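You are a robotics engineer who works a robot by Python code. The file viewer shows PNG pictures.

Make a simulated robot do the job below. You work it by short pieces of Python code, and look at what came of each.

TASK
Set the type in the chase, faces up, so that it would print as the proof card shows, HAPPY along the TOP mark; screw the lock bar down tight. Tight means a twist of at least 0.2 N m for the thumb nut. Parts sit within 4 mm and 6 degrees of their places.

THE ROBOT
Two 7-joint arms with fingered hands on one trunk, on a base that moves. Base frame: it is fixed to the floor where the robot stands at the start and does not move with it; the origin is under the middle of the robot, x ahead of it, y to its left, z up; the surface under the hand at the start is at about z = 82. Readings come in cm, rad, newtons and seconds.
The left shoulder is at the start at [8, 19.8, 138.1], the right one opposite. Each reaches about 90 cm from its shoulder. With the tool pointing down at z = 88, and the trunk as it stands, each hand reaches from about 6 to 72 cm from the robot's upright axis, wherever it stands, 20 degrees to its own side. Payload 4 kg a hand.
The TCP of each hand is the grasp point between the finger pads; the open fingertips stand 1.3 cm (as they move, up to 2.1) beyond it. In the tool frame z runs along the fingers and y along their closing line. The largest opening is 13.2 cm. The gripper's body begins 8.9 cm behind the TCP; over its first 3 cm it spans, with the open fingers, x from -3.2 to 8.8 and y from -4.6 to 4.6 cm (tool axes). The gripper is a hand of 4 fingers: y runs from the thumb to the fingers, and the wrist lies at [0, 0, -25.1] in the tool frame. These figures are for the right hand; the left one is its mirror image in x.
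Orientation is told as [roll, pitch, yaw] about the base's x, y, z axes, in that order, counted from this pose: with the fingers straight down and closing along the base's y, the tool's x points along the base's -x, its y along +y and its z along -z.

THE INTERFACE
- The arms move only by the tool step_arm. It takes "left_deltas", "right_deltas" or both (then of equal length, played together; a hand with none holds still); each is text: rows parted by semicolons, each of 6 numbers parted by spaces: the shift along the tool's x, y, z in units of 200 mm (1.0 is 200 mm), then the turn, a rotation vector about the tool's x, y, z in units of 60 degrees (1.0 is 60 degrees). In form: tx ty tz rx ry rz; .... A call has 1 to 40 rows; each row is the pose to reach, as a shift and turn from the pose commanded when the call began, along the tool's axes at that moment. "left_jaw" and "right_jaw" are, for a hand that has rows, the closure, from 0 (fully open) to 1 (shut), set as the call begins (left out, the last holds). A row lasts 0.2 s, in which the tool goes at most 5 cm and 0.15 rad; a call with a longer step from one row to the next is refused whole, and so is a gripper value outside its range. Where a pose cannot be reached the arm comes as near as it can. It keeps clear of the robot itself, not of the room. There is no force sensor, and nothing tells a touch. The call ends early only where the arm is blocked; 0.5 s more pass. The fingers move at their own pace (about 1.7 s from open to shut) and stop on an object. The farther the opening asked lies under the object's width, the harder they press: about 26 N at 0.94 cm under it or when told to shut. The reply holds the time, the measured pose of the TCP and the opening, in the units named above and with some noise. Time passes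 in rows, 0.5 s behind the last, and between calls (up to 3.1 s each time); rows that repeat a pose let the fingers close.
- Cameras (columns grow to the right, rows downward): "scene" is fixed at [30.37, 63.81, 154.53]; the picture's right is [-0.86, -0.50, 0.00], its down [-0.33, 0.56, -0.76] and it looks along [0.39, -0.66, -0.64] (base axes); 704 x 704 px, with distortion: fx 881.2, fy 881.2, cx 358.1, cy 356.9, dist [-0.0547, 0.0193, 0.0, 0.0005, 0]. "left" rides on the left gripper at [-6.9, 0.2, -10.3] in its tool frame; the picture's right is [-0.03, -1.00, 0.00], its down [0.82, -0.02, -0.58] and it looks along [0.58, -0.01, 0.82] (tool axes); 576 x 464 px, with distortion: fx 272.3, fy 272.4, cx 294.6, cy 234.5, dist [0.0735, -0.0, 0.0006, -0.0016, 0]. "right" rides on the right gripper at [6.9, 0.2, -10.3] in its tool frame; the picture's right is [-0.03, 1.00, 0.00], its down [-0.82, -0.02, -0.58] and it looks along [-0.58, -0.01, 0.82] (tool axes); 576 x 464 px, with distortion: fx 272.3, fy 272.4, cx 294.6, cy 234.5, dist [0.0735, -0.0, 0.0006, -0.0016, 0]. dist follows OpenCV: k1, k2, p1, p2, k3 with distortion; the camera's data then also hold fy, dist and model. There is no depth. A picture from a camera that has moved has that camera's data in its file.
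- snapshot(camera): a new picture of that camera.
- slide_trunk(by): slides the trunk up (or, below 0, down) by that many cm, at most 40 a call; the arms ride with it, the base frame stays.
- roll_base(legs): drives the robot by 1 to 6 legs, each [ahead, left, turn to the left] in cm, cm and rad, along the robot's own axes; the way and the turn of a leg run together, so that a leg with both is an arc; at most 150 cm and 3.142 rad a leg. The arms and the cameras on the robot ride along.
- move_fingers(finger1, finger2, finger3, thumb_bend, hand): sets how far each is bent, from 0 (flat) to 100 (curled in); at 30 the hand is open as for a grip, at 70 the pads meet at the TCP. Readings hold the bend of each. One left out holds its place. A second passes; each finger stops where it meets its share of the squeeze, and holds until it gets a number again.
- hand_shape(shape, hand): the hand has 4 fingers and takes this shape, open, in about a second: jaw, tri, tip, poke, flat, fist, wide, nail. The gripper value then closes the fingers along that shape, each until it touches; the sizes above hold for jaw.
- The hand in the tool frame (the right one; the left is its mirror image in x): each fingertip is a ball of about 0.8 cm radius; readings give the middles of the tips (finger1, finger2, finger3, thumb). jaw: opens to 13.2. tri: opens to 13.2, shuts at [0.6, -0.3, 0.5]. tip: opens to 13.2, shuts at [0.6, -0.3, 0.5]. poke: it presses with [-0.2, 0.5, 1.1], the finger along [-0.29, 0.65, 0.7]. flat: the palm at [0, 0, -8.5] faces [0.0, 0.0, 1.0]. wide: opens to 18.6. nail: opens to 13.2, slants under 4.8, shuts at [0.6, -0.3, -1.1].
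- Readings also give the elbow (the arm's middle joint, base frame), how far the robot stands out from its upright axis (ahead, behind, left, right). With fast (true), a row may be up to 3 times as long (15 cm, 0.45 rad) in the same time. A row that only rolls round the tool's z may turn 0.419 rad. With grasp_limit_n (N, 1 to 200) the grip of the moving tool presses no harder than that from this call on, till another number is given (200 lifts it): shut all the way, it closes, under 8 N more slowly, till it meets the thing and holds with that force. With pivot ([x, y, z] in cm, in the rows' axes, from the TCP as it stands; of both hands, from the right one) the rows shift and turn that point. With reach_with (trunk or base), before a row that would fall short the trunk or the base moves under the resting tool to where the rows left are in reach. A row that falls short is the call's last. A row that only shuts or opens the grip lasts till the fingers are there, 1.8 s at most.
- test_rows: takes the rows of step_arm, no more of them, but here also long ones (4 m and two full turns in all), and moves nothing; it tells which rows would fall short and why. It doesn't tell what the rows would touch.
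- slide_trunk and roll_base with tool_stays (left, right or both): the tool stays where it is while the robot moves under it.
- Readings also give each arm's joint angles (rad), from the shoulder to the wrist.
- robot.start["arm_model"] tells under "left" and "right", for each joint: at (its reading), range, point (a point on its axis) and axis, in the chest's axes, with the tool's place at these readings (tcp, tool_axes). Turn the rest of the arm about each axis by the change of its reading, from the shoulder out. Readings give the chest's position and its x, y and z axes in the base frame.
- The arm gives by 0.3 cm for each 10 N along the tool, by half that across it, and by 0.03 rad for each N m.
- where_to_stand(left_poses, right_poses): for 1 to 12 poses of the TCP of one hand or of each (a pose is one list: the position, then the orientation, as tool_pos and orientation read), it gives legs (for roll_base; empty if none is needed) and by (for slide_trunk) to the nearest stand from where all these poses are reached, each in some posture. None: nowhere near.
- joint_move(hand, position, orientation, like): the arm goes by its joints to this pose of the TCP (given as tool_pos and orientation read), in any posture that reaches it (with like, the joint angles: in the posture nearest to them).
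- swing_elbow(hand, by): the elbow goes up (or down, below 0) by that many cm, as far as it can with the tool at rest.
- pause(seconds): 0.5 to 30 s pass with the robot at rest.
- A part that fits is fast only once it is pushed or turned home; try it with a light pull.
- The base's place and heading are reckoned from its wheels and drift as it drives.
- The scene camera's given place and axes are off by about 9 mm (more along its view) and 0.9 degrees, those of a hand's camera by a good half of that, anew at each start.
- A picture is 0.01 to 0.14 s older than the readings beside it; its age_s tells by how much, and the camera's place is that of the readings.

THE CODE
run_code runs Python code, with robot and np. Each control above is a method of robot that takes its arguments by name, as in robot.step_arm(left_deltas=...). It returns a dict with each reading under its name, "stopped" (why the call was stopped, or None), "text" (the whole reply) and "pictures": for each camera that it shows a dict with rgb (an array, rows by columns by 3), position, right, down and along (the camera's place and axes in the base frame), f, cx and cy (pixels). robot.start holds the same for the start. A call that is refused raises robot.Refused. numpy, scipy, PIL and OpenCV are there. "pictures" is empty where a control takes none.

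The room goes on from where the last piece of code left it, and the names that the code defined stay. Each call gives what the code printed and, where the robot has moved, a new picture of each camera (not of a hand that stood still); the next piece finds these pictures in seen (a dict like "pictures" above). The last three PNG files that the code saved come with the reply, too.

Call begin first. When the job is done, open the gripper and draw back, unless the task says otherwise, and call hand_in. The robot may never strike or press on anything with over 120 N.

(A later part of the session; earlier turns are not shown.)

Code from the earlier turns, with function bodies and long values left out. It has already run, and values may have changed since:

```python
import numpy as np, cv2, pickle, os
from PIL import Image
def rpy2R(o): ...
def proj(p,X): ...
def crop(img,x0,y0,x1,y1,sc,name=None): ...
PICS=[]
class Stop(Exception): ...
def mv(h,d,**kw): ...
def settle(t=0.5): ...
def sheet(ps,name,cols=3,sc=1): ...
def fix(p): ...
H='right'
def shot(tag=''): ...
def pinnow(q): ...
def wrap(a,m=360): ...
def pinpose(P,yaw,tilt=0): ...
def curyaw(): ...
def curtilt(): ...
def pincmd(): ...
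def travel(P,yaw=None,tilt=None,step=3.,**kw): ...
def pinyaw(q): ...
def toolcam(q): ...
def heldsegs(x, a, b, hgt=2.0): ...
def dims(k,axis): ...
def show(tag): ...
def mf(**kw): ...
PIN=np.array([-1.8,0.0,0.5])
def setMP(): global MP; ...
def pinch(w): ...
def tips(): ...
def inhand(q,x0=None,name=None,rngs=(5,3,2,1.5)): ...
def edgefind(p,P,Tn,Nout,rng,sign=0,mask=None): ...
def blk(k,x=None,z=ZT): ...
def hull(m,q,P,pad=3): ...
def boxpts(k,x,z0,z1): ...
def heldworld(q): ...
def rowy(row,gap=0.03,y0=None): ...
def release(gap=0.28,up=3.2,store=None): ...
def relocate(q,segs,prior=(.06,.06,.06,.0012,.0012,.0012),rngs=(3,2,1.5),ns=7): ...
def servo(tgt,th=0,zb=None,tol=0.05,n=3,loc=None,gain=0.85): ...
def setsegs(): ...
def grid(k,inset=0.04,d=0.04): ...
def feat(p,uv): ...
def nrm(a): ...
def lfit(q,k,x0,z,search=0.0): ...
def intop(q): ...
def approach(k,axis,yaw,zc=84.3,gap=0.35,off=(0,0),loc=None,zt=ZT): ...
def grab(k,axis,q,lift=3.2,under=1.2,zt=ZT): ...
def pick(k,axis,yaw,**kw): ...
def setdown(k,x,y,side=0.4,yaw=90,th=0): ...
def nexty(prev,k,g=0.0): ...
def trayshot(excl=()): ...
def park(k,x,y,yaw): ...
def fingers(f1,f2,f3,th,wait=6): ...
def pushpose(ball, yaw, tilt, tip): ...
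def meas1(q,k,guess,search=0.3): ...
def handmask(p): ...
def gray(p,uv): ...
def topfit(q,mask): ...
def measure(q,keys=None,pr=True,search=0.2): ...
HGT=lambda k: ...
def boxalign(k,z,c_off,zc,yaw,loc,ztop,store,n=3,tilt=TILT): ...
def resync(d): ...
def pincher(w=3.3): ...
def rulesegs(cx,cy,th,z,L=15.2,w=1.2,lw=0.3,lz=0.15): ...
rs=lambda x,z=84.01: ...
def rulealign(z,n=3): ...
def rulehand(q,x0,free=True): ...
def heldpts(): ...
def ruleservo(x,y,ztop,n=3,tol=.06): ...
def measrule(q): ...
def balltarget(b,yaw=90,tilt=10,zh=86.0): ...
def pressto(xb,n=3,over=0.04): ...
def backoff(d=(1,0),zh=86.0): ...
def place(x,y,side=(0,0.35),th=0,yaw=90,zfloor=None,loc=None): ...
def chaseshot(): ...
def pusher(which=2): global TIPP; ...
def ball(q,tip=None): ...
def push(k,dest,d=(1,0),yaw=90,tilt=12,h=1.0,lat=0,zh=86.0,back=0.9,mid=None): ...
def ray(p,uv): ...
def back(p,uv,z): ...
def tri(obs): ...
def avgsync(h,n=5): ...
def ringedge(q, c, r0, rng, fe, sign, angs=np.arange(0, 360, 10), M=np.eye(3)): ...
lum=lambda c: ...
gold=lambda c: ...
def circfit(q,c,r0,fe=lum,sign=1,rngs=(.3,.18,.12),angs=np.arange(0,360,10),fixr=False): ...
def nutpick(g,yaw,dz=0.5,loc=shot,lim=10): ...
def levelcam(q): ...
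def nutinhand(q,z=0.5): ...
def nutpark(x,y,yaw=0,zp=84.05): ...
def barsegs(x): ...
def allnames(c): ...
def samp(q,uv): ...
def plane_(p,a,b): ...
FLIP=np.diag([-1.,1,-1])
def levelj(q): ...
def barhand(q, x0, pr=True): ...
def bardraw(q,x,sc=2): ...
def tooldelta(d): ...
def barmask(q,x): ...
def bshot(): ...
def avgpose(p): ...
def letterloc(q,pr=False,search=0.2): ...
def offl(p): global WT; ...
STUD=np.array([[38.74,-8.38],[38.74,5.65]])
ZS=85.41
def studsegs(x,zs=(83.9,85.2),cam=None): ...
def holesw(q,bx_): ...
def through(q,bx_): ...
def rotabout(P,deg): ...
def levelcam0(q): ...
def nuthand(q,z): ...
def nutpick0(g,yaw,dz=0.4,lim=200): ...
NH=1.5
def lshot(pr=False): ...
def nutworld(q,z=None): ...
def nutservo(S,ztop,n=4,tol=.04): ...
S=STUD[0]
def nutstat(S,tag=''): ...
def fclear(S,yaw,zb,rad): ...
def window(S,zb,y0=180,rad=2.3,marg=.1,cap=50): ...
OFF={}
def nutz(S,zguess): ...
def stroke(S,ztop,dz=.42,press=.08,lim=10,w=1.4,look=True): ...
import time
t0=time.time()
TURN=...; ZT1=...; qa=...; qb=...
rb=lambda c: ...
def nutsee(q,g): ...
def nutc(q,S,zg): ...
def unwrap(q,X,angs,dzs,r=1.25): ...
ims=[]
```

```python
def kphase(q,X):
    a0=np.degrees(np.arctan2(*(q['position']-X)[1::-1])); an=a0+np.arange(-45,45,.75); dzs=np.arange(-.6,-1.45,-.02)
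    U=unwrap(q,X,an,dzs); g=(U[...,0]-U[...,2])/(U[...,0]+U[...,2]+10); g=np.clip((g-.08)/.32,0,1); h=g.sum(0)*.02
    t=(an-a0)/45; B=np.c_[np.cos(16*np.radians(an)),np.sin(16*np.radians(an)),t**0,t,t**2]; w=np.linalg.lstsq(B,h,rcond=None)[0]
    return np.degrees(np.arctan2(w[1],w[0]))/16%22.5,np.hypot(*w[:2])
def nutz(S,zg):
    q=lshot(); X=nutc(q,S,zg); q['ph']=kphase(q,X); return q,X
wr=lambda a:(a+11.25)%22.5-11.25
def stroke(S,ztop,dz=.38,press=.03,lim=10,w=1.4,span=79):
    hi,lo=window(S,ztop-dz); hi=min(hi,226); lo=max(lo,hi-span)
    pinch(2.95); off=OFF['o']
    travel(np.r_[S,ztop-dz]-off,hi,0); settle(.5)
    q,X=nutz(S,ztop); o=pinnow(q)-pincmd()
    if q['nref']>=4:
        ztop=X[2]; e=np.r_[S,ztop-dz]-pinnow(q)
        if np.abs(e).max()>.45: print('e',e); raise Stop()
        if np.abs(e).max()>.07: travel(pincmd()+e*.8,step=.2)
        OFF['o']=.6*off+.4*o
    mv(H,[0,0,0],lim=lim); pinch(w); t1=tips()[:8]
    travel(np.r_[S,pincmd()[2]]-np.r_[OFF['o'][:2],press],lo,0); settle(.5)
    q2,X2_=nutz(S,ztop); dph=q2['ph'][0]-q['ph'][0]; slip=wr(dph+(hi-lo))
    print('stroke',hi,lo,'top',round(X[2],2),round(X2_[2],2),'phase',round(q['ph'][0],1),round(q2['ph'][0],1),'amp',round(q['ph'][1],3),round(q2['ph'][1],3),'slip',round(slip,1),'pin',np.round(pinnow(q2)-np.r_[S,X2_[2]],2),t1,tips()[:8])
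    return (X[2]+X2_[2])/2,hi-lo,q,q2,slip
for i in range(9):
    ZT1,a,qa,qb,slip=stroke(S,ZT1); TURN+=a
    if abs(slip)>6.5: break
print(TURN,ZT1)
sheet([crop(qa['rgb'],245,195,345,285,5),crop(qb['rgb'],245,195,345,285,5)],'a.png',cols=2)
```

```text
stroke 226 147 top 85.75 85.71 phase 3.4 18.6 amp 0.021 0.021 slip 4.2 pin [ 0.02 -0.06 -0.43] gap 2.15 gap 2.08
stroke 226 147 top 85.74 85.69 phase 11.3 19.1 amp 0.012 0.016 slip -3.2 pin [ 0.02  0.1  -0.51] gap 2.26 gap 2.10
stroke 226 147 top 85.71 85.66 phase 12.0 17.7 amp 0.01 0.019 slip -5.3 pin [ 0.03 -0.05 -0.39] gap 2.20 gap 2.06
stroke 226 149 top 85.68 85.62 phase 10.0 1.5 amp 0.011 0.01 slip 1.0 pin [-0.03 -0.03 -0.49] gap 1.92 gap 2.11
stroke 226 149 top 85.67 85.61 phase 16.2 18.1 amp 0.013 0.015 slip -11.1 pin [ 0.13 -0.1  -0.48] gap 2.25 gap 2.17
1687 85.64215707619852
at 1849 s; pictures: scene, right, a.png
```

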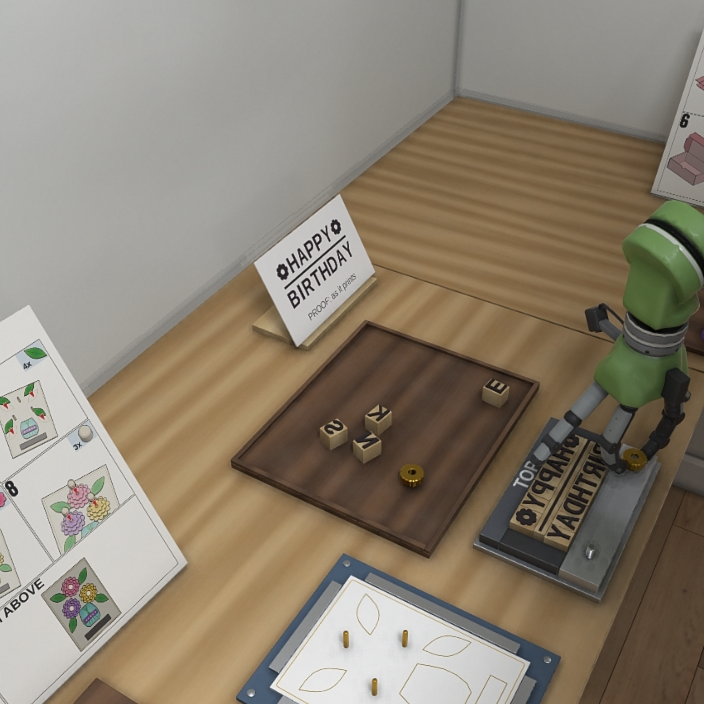

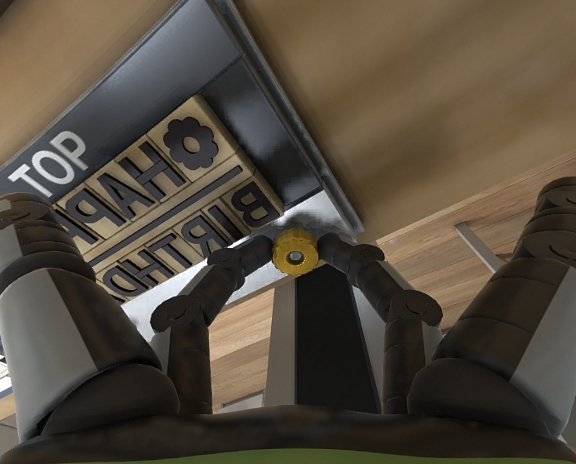

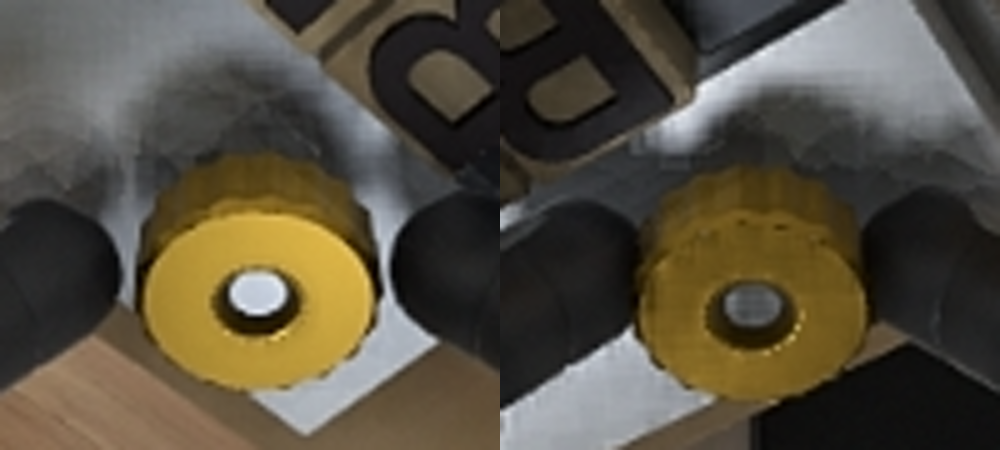

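```python
def kprof(q,X,half=50):
    a0=np.degrees(np.arctan2(*(q['position']-X)[1::-1])); an=a0+np.arange(-half,half,.75); rs_=np.arange(1.0,1.55,.01)
    A,Rr=np.meshgrid(np.radians(an),rs_); P=X+np.stack([Rr*np.cos(A),Rr*np.sin(A),0*A-1.0],-1); U=samp(q,proj(q,P.reshape(-1,3))).reshape(*A.shape,3)
    g=U[...,0]*.6+U[...,1]*.4-U[...,2]; lo_=g[-6:].mean(0); hi_=g[:8].mean(0); g=np.clip((g-lo_)/np.maximum(hi_-lo_,10),0,1)
    return an,1.0+g.sum(0)*.01,a0
def harm(an,h,a0,N):
    t=(an-a0)/50; B=np.c_[np.cos(N*np.radians(an)),np.sin(N*np.radians(an)),t**0,t,t**2,t**3]; w=np.linalg.lstsq(B,h,rcond=None)[0]
    return np.degrees(np.arctan2(w[1],w[0]))/N%(360/N),np.hypot(*w[:2]),np.std(h-B@w)
rp=[p for p in PICS if p['cam']=='right'][-14:]
QQ=[]
for p in rp:
    q=fix(p); q['mask']=handmask(p); uv=proj(toolcam(q),PIN)[0]; cv2.circle(q['mask'],(int(uv[0]),int(uv[1])-3),30,1,-1); q=letterloc(q); QQ.append((q,nutc(q,S,85.7)))
for N in (14,15,16,17,18,19,20,22,24):
    R_=[harm(*kprof(q,X),N) for q,X in QQ]; print(N,np.round(np.mean(R_,0)[1:],4),np.round([r[0] for r in R_[-10:]],1))
```

```text
14 [0.003 0.014] [18.9 16.7 16.1 19.4 16.2 20.5 14.9 17.4 12.7 12.6]
15 [0.006 0.014] [ 0.6 21.8  4.2 21.6  5.2 21.2  3.7  9.1 13.8 22.5]
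16 [0.013 0.011] [ 3.6 18.9  7.7 19.1  9.1 18.2  7.1  3.3 15.4 18.6]
17 [0.018 0.007] [ 6.1 15.8 10.3 16.2 11.5 15.2  9.7  0.6 17.2 15.4]
18 [0.019 0.006] [ 8.5 12.8 12.4 13.4 13.6 12.3 12.  18.7 18.8 12.5]
19 [0.014 0.011] [10.3 10.3 14.5 11.1 15.5  9.9 14.4 15.9  1.2 10. ]
20 [0.007 0.014] [12.2  7.9 16.5  8.9 17.6  7.7  0.1 13.6  3.4  7.7]
22 [0.005 0.014] [ 6.6 13.6 10.4 13.7 11.  12.3  9.2  0.4 14.7 12.5]
24 [0.003 0.014] [10.8  9.5 14.3 10.8  0.3  8.5 13.1 13.   1.4  8.7]
at 1849 s; pictures: none, as the robot has not moved
```

```python
def kphase(q,X): return harm(*kprof(q,X),18)
wr=lambda a:(a+10)%20-10
still=0
for i in range(10):
    ZT1,a,qa,qb,slip=stroke(S,ZT1,dz=.34,press=.02,span=70); TURN+=a
    d=wr(qb['ph'][0]-qa['ph'][0]); still=still+1 if abs(d)<2.5 else 0
    if still>=1: break
print(TURN,ZT1)
sheet([crop(qa['rgb'],245,195,345,285,5),crop(qb['rgb'],245,195,345,285,5)],'a.png',cols=2)
```

```text
stroke 226 156 top 85.66 85.6 phase 13.0 12.8 amp 0.02 0.019 slip 9.7 pin [ 0.1  -0.01 -0.45] gap 2.05 gap 2.20
1757 85.62906273074336
at 1858 s; pictures: scene, right, a.png
```

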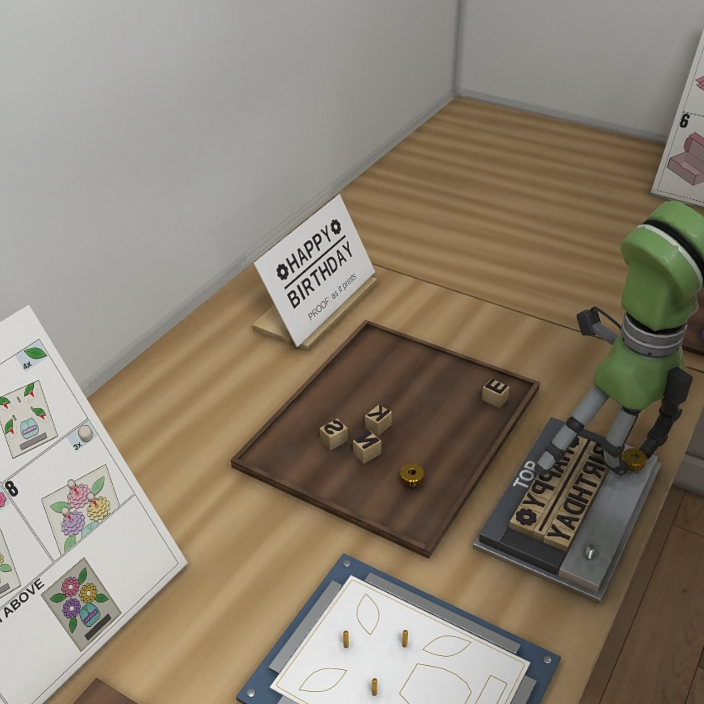

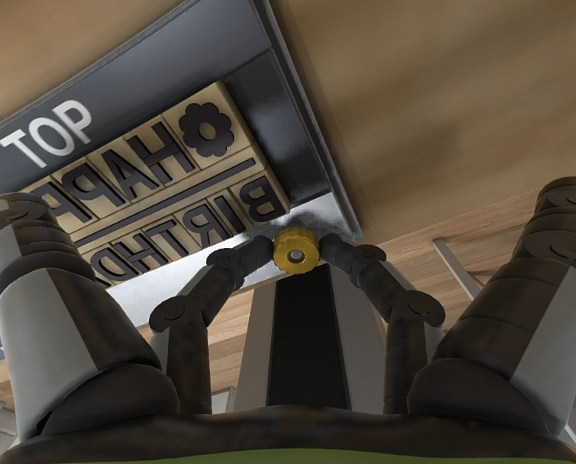

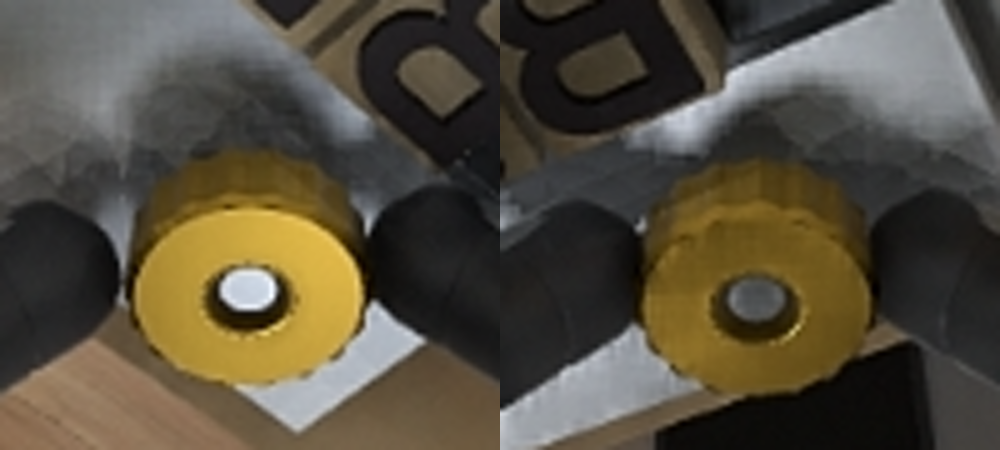

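```python
pinch(3.0); settle(); travel(pincmd()+[0,0,3.3],step=.6); travel([45,0,89.5],180,0); settle()
q=nutpick0([59.05,4.9,84.3],180,dz=.33); i1=crop(q['rgb'],230,190,360,290,5)
travel(pincmd()+[0,0,3],step=.6); settle(); q=shot(); c=nuthand(q,.33); print(tips()); assert np.abs(c[:2]).max()<.2
S=STUD[1]
travel([*pincmd()[:2],90]); travel([*S,90],180,0); travel([*S,87.6],step=1); settle(1)
q,e=nutservo(S,ZS+NH+.45)
sheet([i1,crop(q['rgb'],230,190,360,290,5)],'a.png',cols=2)
```

```text
z 85.8 nut [59.08  4.88 84.3 ] 0.439 e [-0.04 -0.37 -0.05] (np.float64(0.12), 62)
 z 85.8 nut [59.01  4.79 84.3 ] 0.44 e [-0.08  0.01 -0.14] (np.float64(0.14), 40)
 z 85.8 nut [59.08  4.88 84.3 ] 0.44 e [ 0.05 -0.01  0.07] (np.float64(0.19), 62)
 z 85.8 nut [59.07  4.88 84.3 ] 0.44 e [ 0.05 -0.01  0.07] (np.float64(0.19), 62)
 z 83.97 nut [58.99  4.78 84.3 ] 0.44 e [-0.03  0.01  0.06] (np.float64(0.17), 40)
 closed gap 2.09 mid -0.03 z 0.56 0.62 | spread [10.3 -1.3] [-10.51  -1.41]
 nut in hand [-0.04  0.02  0.47] 0.439
 nut in hand [0.05 0.01 0.33] 0.44
gap 2.09 mid -0.03 z 0.56 0.62 | spread [10.3 -1.3] [-10.51  -1.41]
 nut in hand [0.04 0.01 0.33] 0.441
  e [-0.08 -0.11 -0.81] refs 14 vis-cmd [0.13 0.12 0.24]
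Traceback (most recent call last):
  File "code149", line 6, in <module>
    q,e=nutservo(S,ZS+NH+.45)
        ~~~~~~~~^^^^^^^^^^^^^
  File "code138", line 9, in nutservo
    if np.abs(e).max()>.7: raise Stop()
                           ^^^^^^^^^^^^
Stop
at 1885 s; pictures: scene, right
```

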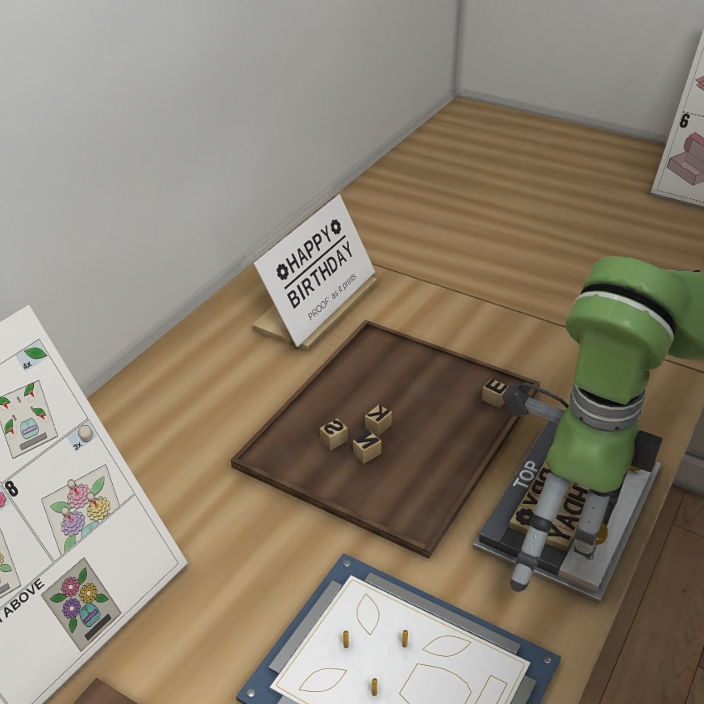

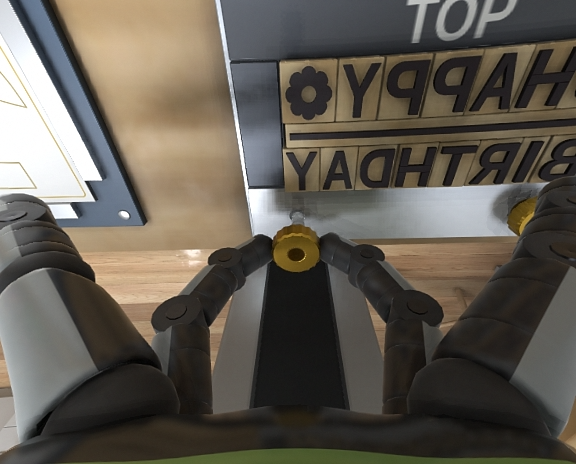

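```python
NZ=.42
travel(pincmd()+[-.05,-.1,-.75],step=.3); settle(1)
q,e=nutservo(S,ZS+1.6+.25)
ims=[]; c0=nuthand(q,NZ)
for i in range(9):
    c=nuthand(q,NZ); w=q['tool'][0]+q['tool'][1]@(PIN+FLIP@c0); exy=np.clip((S-w[:2])*.6,-.06,.06)
    travel(pincmd()+[*exy,-.14],step=.08); settle(1); q,z,c=nutstat(S); ims.append(crop(q['rgb'],245,195,345,285,4))
    if np.abs(c[:2]-c0[:2]).max()>.11 or pinnow(q)[2]+NZ<86.1: break
sheet(ims,'a.png',cols=3); print(tips())
```

```text
nut in hand [-0.04  0.02  0.42] 0.441
  e [ 0.02  0.01 -0.23] refs 13 vis-cmd [-0.01  0.1   0.22]
 nut in hand [-0.04  0.01  0.42] 0.44
  e [ 0.04 -0.02 -0.05] refs 13 vis-cmd [-0.05  0.13  0.22]
 nut in hand [-0.04  0.02  0.42] 0.441
  e [ 0.03  0.01 -0.01] refs 13 vis-cmd [-0.07  0.11  0.22]
 nut in hand [-0.04  0.02  0.42] 0.441
 nut in hand [-0.04  0.02  0.42] 0.441
 yaw 180 in hand [-0.04  0.01] top z if on stud 87.21 lat [0.   0.05] pin [38.67  5.71 86.75] vis-cmd [-0.09  0.16  0.26] refs 12
 nut in hand [-0.04  0.01  0.42] 0.441
 yaw 180 in hand [-0.04  0.01] top z if on stud 87.03 lat [-0. -0.] pin [38.68  5.66 86.6 ] vis-cmd [-0.09  0.14  0.25] refs 12
 nut in hand [-0.04  0.01  0.42] 0.441
 yaw 180 in hand [-0.05  0.02] top z if on stud 86.76 lat [0.   0.01] pin [38.78  5.68 86.45] vis-cmd [-0.    0.15  0.24] refs 12
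 nut in hand [-0.05  0.02  0.42] 0.441
 yaw 180 in hand [-0.04  0.01] top z if on stud 86.61 lat [0.   0.02] pin [38.74  5.68 86.25] vis-cmd [0.01 0.17 0.18] refs 12
 nut in hand [-0.04  0.01  0.42] 0.441
 yaw 180 in hand [-0.05  0.02] top z if on stud 86.5 lat [0.   0.04] pin [38.71  5.71 86.1 ] vis-cmd [0.   0.2  0.17] refs 12
 nut in hand [-0.05  0.02  0.42] 0.441
 yaw 180 in hand [-0.04  0.02] top z if on stud 86.39 lat [-0.   -0.02] pin [38.73  5.65 86.02] vis-cmd [0.03 0.17 0.22] refs 12
 nut in hand [-0.04  0.02  0.42] 0.441
 yaw 180 in hand [-0.03  0.02] top z if on stud 86.23 lat [-0.   -0.04] pin [38.74  5.63 85.86] vis-cmd [0.06 0.14 0.2 ] refs 11
 nut in hand [-0.03  0.02  0.42] 0.44
 yaw 180 in hand [-0.03  0.03] top z if on stud 86.13 lat [-0.   -0.02] pin [38.71  5.67 85.71] vis-cmd [0.05 0.15 0.2 ] refs 11
 nut in hand [-0.03  0.03  0.42] 0.44
 yaw 180 in hand [ 0.02 -0.01] top z if on stud 86.14 lat [-0.   -0.01] pin [38.71  5.63 85.67] vis-cmd [0.07 0.12 0.3 ] refs 11
gap 2.11 mid -0.04 z 0.56 0.58 | spread [10.3 -1.3] [-10.51  -1.41]
at 1905 s; pictures: scene, right, a.png
```

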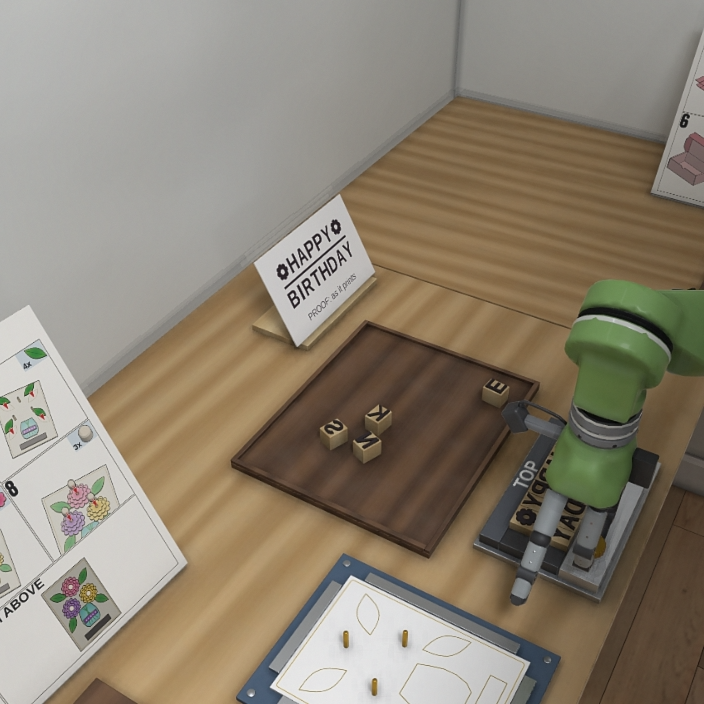

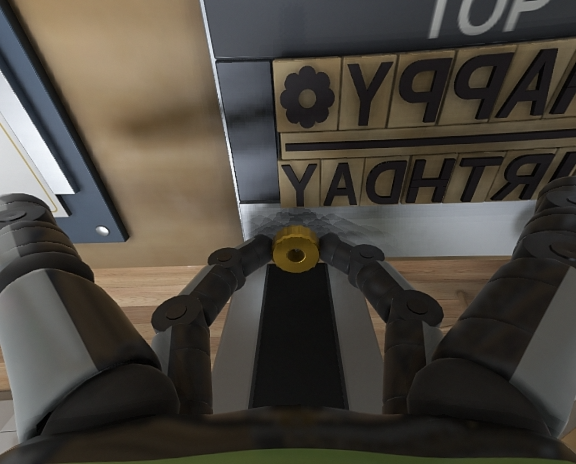

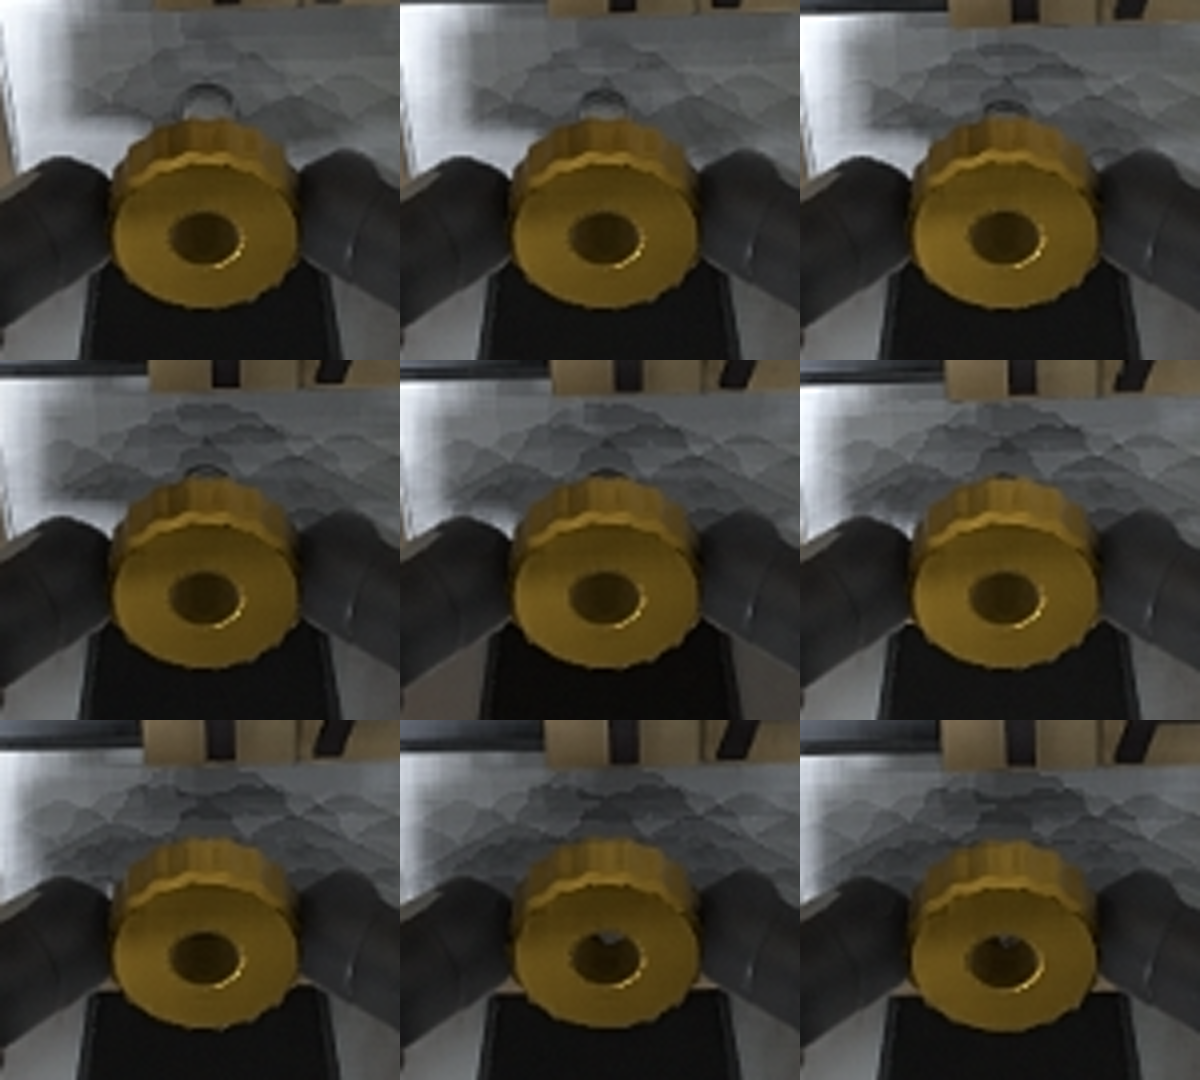

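```python
travel(pincmd(),135,0); settle(.5); q,z,c=nutstat(S)
OFF['o']=np.array([.05,.13,.2]); ZT2=86.15; TURN2=45
for i in range(12):
    ZT2,a,qa,qb,slip=stroke(S,ZT2,dz=.38,press=.06 if i<2 else .02,span=90); TURN2+=a
print(TURN2,ZT2)
sheet([crop(qa['rgb'],245,195,345,285,5),crop(qb['rgb'],245,195,345,285,5)],'a.png',cols=2)
```

```text
yaw 135 in hand [-0.05 -0.02] top z if on stud 86.16 lat [-0.05 -0.05] pin [38.61  5.65 85.7 ] vis-cmd [-0.03  0.14  0.32] refs 7
stroke 225 135 top 86.12 86.13 phase 8.4 2.2 amp 0.014 0.022 slip 3.8 pin [ 0.01 -0.02 -0.42] gap 2.07 gap 2.00
stroke 225 135 top 86.12 86.1 phase 2.7 18.4 amp 0.017 0.022 slip 5.8 pin [ 0.01 -0.   -0.38] gap 2.10 gap 2.13
stroke 223 133 top 86.09 86.05 phase 18.6 9.8 amp 0.015 0.021 slip 1.2 pin [-0.03 -0.13 -0.4 ] gap 2.02 gap 2.02
stroke 221 131 top 86.1 86.03 phase 9.4 1.0 amp 0.014 0.019 slip 1.6 pin [ 0.07  0.04 -0.34] gap 2.22 gap 2.14
stroke 221 131 top 86.03 86.0 phase 1.2 12.3 amp 0.017 0.021 slip 1.1 pin [ 0.13  0.   -0.36] gap 2.15 gap 2.06
stroke 219 130 top 86.02 85.98 phase 11.8 19.3 amp 0.015 0.02 slip -3.4 pin [ 0.1  -0.09 -0.19] gap 2.31 gap 2.19
stroke 219 130 top 86.0 85.94 phase 19.1 15.7 amp 0.013 0.019 slip 5.6 pin [ 0.01  0.04 -0.3 ] gap 2.27 gap 2.17
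stroke 219 130 top 85.96 85.91 phase 16.1 8.6 amp 0.015 0.021 slip 1.5 pin [ 0.09 -0.06 -0.33] gap 2.18 gap 2.23
stroke 217 130 top 85.94 85.89 phase 8.0 0.7 amp 0.016 0.02 slip -0.3 pin [ 0.07 -0.01 -0.31] gap 2.40 gap 2.28
stroke 217 130 top 85.92 85.87 phase 0.9 19.6 amp 0.015 0.022 slip 5.8 pin [ 0.11 -0.03 -0.34] gap 2.21 gap 2.33
stroke 217 130 top 85.88 85.85 phase 18.9 11.7 amp 0.016 0.022 slip -0.1 pin [ 0.08 -0.06 -0.36] gap 2.20 gap 2.08
stroke 215 130 top 85.86 85.84 phase 11.3 8.8 amp 0.016 0.021 slip 2.5 pin [ 0.05 -0.04 -0.36] gap 2.06 gap 2.06
1108 85.84826886992501
at 2025 s; pictures: scene, right, a.png
```

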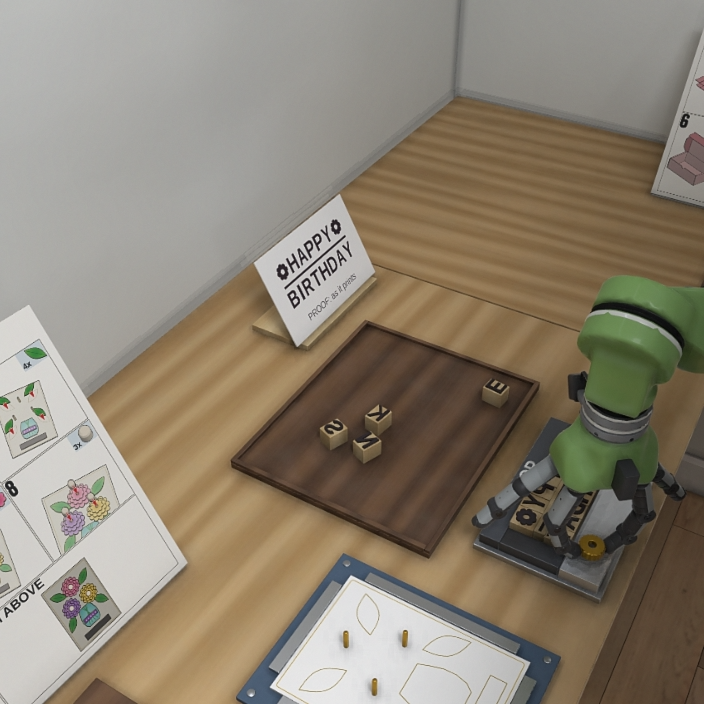

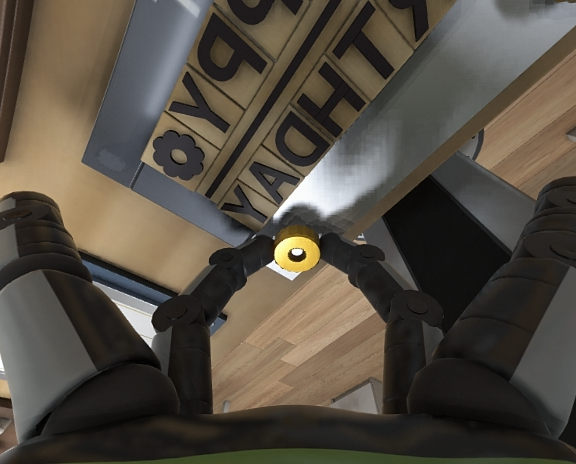

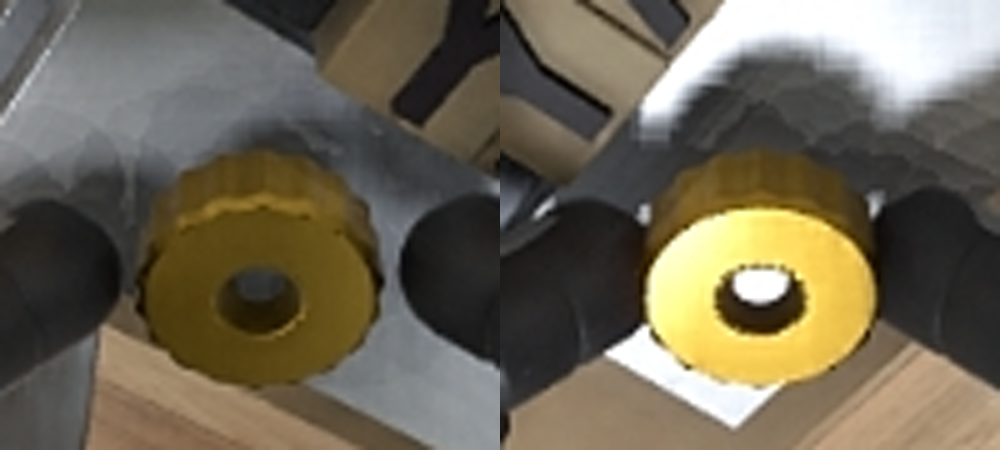

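```python
for i in range(13):
    ZT2,a,qa,qb,slip=stroke(S,ZT2,dz=.38,press=.02,span=70); TURN2+=a
    d=wr(qb['ph'][0]-qa['ph'][0])
    if abs(d)<2.5 and ZT2<85.72: break
print(TURN2,ZT2)
sheet([crop(qa['rgb'],245,195,345,285,5),crop(qb['rgb'],245,195,345,285,5)],'a.png',cols=2)
```

```text
stroke 215 145 top 85.84 85.84 phase 8.3 19.2 amp 0.016 0.018 slip 0.9 pin [ 0.11 -0.05 -0.29] gap 2.10 gap 2.15
stroke 215 145 top 85.82 85.81 phase 19.6 1.0 amp 0.016 0.019 slip -8.6 pin [ 0.05 -0.01 -0.3 ] gap 2.22 gap 2.05
stroke 215 145 top 85.8 85.79 phase 0.9 14.3 amp 0.015 0.02 slip 3.4 pin [-0.03 -0.01 -0.31] gap 2.25 gap 2.32
stroke 215 145 top 85.79 85.77 phase 14.4 7.4 amp 0.015 0.017 slip 3.0 pin [ 0.   -0.03 -0.34] gap 2.02 gap 2.02
stroke 213 143 top 85.75 85.75 phase 7.8 19.5 amp 0.017 0.018 slip 1.6 pin [-0.05 -0.01 -0.36] gap 2.26 gap 1.99
stroke 213 143 top 85.73 85.74 phase 19.4 13.7 amp 0.014 0.02 slip 4.3 pin [-0.02 -0.   -0.27] gap 2.17 gap 2.28
stroke 213 143 top 85.72 85.71 phase 13.8 7.1 amp 0.015 0.017 slip 3.3 pin [ 0.05 -0.05 -0.29] gap 2.13 gap 2.07
stroke 213 143 top 85.7 85.69 phase 7.2 5.4 amp 0.017 0.018 slip 8.3 pin [ 0.   -0.16 -0.29] gap 2.15 gap 2.11
1668 85.69674889500286
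at 2096 s; pictures: scene, right, a.png
```

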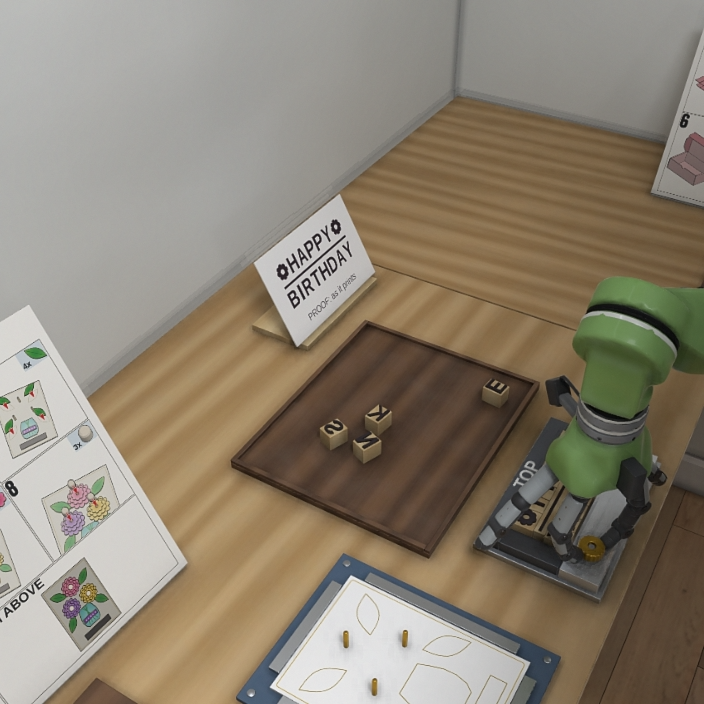

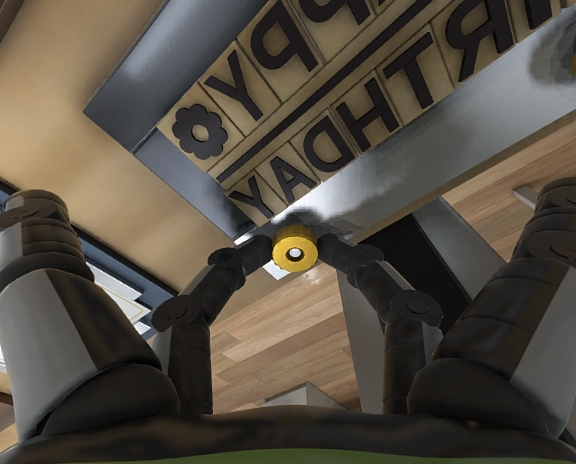

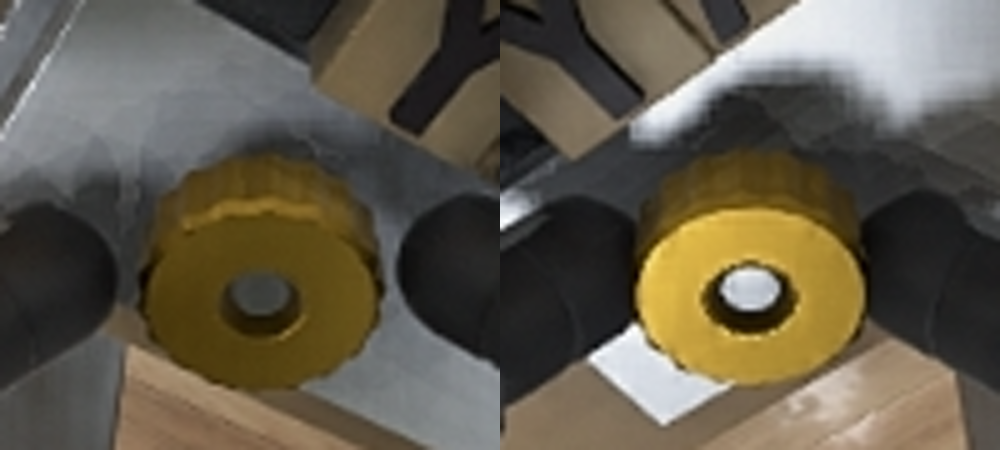

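```python
still=0
for i in range(7):
    ZT2,a,qa,qb,slip=stroke(S,ZT2,dz=.4,press=.02,span=70); TURN2+=a
    d=wr(qb['ph'][0]-qa['ph'][0]); still=still+1 if abs(d)<1.5 else 0
    if still>=2: break
print(TURN2,ZT2)
```

```text
stroke 211 141 top 85.69 85.69 phase 5.7 10.5 amp 0.014 0.021 slip -5.2 pin [-0.01 -0.1  -0.37] gap 2.12 gap 2.18
stroke 211 141 top 85.68 85.69 phase 10.6 10.3 amp 0.017 0.02 slip 9.7 pin [-0.08 -0.09 -0.18] gap 2.15 gap 2.12
stroke 211 141 top 85.68 85.69 phase 10.4 9.3 amp 0.016 0.019 slip 8.8 pin [-0.08 -0.04 -0.34] gap 2.18 gap 1.99
1878 85.6824321439236
at 2122 s; pictures: scene
```

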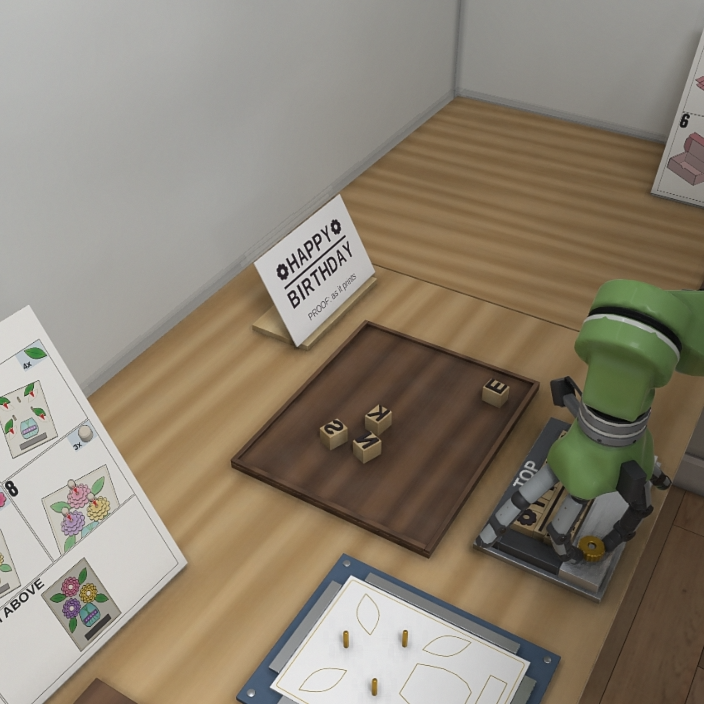

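```python
def yawof(R): return np.degrees(np.arctan2(-R[0,1],R[1,1]))
def sweep(S,ztop,hi,lo,n,grip,dz=.5,w=0.3,lim=200,navg=4):
    pinch(2.95); travel(np.r_[S,ztop-dz]-OFF['o'],hi,0); settle(.5)
    for it in range(2):
        q,X=nutz(S,ztop); e=np.r_[S,ztop-dz]-pinnow(q)
        if np.abs(e).max()>.45: print(e); raise Stop()
        if np.abs(e).max()<.06: break
        travel(pincmd()+e*.8,step=.2); settle(.5)
    ph=q['ph'][0]; tot=0; out=[]
    if grip: mv(H,[0,0,0],lim=lim); pinch(w); settle(1); print(' grip',tips())
    for y in np.linspace(hi,lo,n+1):
        if y!=hi: travel(pincmd(),y,0)
        Y=[];Tt=[]
        for i in range(navg): r=settle(.5); Y.append(wrap(yawof(rpy2R(r[H+'_orientation']))-y)); Tt.append(r[H+'_fingertips'])
        q,X=nutz(S,ztop); d=wr(q['ph'][0]-ph); ph=q['ph'][0]; tot+=d; Tt=np.mean(Tt,0)
        out.append((y,np.mean(Y),wrap(yawof(q['tool'][1])-y),tot,Tt[1,0]-Tt[2,0]))
        print('  yaw %.0f lag %.2f vis %.2f | nut %.1f (ph %.1f) | tips dx %.2f gap %.2f z %.2f %.2f| pin'%(y,np.mean(Y),out[-1][2],tot,ph,Tt[1,0]-Tt[2,0],Tt[1,1]-Tt[2,1]-1.6,Tt[1,2],Tt[2,2]),np.round(pinnow(q)-np.r_[S,ztop],2))
    return np.array(out),q
print(window(S,85.18))
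b0,q=sweep(S,85.68,208,145,9,False)
g1,q=sweep(S,85.68,208,145,9,True)
Image.fromarray(crop(q['rgb'],225,185,365,295,6)).save('a.png')
```

```text
(209, 131)
  yaw 208 lag -0.18 vis 0.12 | nut 0.3 (ph 9.7) | tips dx 0.04 gap 3.05 z 0.59 0.47| pin [-0.02  0.05 -0.49]
  yaw 201 lag -0.05 vis 0.11 | nut -0.2 (ph 9.2) | tips dx 0.04 gap 3.05 z 0.59 0.47| pin [-0.02  0.01 -0.47]
  yaw 194 lag -0.04 vis 0.17 | nut -0.1 (ph 9.4) | tips dx 0.04 gap 3.05 z 0.59 0.47| pin [-0.12  0.   -0.42]
  yaw 187 lag 0.25 vis 0.37 | nut -0.7 (ph 8.8) | tips dx 0.04 gap 3.05 z 0.59 0.47| pin [-0.12  0.13 -0.36]
  yaw 180 lag 0.15 vis 0.35 | nut -0.1 (ph 9.3) | tips dx 0.04 gap 3.05 z 0.59 0.47| pin [-0.13  0.07 -0.43]
  yaw 173 lag 0.09 vis 0.46 | nut 0.3 (ph 9.8) | tips dx 0.04 gap 3.05 z 0.59 0.47| pin [-0.08  0.12 -0.42]
  yaw 166 lag -0.07 vis 0.23 | nut -0.1 (ph 9.4) | tips dx 0.04 gap 3.05 z 0.59 0.47| pin [-0.09  0.08 -0.35]
  yaw 159 lag 0.21 vis 0.65 | nut -0.9 (ph 8.5) | tips dx 0.04 gap 3.05 z 0.59 0.47| pin [-0.11  0.06 -0.44]
  yaw 152 lag 0.18 vis 0.77 | nut -0.4 (ph 9.0) | tips dx 0.04 gap 3.05 z 0.59 0.47| pin [-0.06  0.03 -0.29]
  yaw 145 lag 0.07 vis 0.62 | nut 0.1 (ph 9.5) | tips dx 0.04 gap 3.05 z 0.59 0.47| pin [-0.01  0.05 -0.33]
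 grip gap 1.95 mid 0.09 z 0.84 0.79 | spread [10.3 -1.3] [-10.05  -1.13]
  yaw 208 lag -0.18 vis 0.07 | nut -0.3 (ph 9.5) | tips dx -0.05 gap 1.95 z 0.84 0.79| pin [-0.03  0.04 -0.32]
  yaw 201 lag 0.22 vis 0.43 | nut -0.7 (ph 9.1) | tips dx -0.05 gap 1.95 z 0.84 0.79| pin [-0.02  0.08 -0.29]
  yaw 194 lag 0.07 vis 0.23 | nut -1.2 (ph 8.7) | tips dx -0.05 gap 1.95 z 0.84 0.79| pin [-0.08  0.05 -0.27]
  yaw 187 lag 0.20 vis 0.29 | nut -1.4 (ph 8.4) | tips dx -0.10 gap 1.94 z 0.84 0.82| pin [ 0.09  0.07 -0.29]
  yaw 180 lag 0.15 vis 0.45 | nut -1.8 (ph 8.0) | tips dx -0.10 gap 1.94 z 0.84 0.82| pin [ 0.15  0.07 -0.31]
  yaw 173 lag 0.49 vis 0.77 | nut -0.9 (ph 8.9) | tips dx -0.10 gap 1.94 z 0.84 0.82| pin [ 0.11  0.05 -0.32]
  yaw 166 lag 0.39 vis 0.73 | nut -2.2 (ph 7.6) | tips dx -0.10 gap 1.94 z 0.84 0.82| pin [ 0.06  0.03 -0.32]
  yaw 159 lag 0.50 vis 0.96 | nut -6.0 (ph 3.8) | tips dx -0.10 gap 1.94 z 0.84 0.82| pin [ 0.03 -0.   -0.28]
  yaw 152 lag 0.41 vis 0.87 | nut -10.0 (ph 19.8) | tips dx -0.14 gap 2.05 z 0.84 0.75| pin [ 0.08 -0.04 -0.25]
  yaw 145 lag 0.30 vis 0.81 | nut -10.1 (ph 19.7) | tips dx -0.14 gap 2.05 z 0.84 0.75| pin [ 0.24 -0.13 -0.2 ]
at 2187 s; pictures: scene, right, a.png
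```

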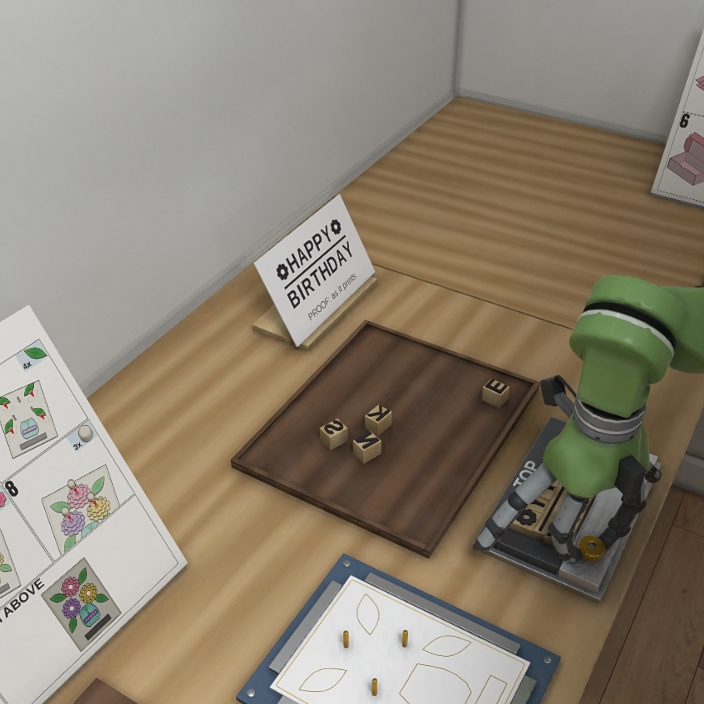

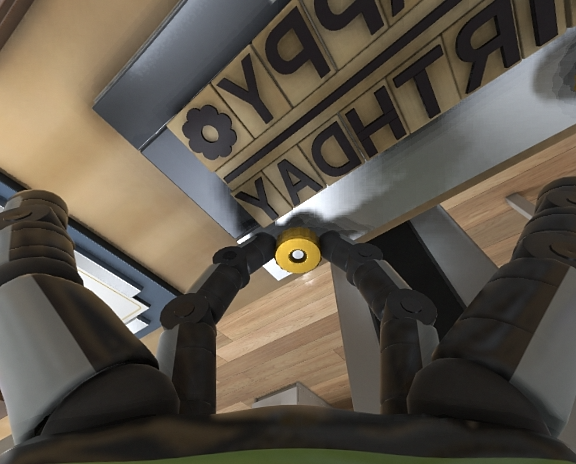

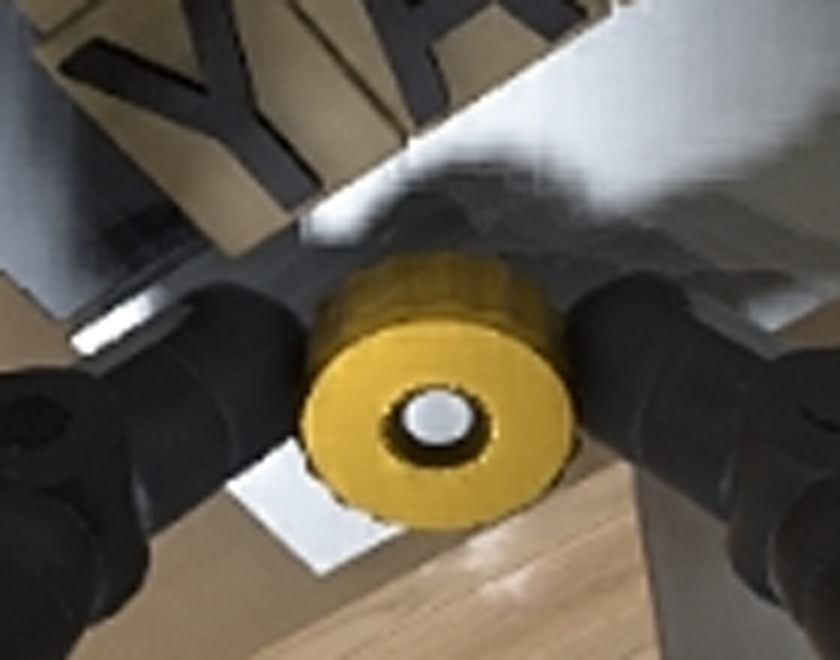

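```python
def jread(n=6):
    J=[];Y=[]
    for i in range(n): r=settle(.5); J.append(r[H+'_joint angles']); Y.append(yawof(rpy2R(r[H+'_orientation'])))
    return np.array(J),np.array(Y)
J1,Y1_=jread(8); print(J1,np.round(Y1_,2)); qa=lshot()
pinch(2.95); settle(1)
J2,Y2_=jread(8); print(J2,np.round(Y2_,2)); qb,X=nutz(S,85.68)
print(np.round(J1.mean(0)-J2.mean(0),4),Y1_.mean()-Y2_.mean(),yawof(qa['tool'][1])-yawof(qb['tool'][1]),qb['ph'],pinnow(qa)-pinnow(qb))
```

```text
[[-0.714 -0.539  0.641  1.632  2.398  2.152 -0.997]
 [-0.714 -0.539  0.641  1.632  2.398  2.152 -0.997]
 [-0.714 -0.539  0.641  1.632  2.398  2.152 -0.997]
 [-0.714 -0.539  0.641  1.632  2.398  2.152 -0.997]
 [-0.714 -0.539  0.641  1.632  2.398  2.152 -0.997]
 [-0.714 -0.539  0.641  1.632  2.398  2.152 -0.997]
 [-0.714 -0.539  0.641  1.632  2.398  2.152 -0.997]
 [-0.714 -0.539  0.641  1.632  2.398  2.152 -0.997]] [145.3 145.3 145.3 145.3 145.3 145.3 145.3 145.3]
[[-0.712 -0.543  0.641  1.637  2.403  2.15  -0.991]
 [-0.716 -0.539  0.637  1.63   2.4    2.15  -0.99 ]
 [-0.716 -0.541  0.641  1.634  2.4    2.152 -0.993]
 [-0.716 -0.539  0.637  1.63   2.4    2.149 -0.99 ]
 [-0.716 -0.541  0.642  1.634  2.398  2.154 -0.993]
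 [-0.716 -0.539  0.644  1.63   2.395  2.161 -0.998]
 [-0.716 -0.539  0.637  1.632  2.402  2.147 -0.988]
 [-0.716 -0.541  0.646  1.632  2.395  2.159 -0.997]] [145.01 145.13 145.24 145.13 145.13 145.13 145.13 145.13]
[ 0.002  0.001  0.    -0.    -0.001 -0.001 -0.004] 0.17185869114607044 0.1359191378872424 (np.float64(0.5812814416150384), np.float64(0.016803556793351892), np.float64(0.00847338856826582)) [ 0.091 -0.074 -0.111]
at 2198 s; pictures: scene
```

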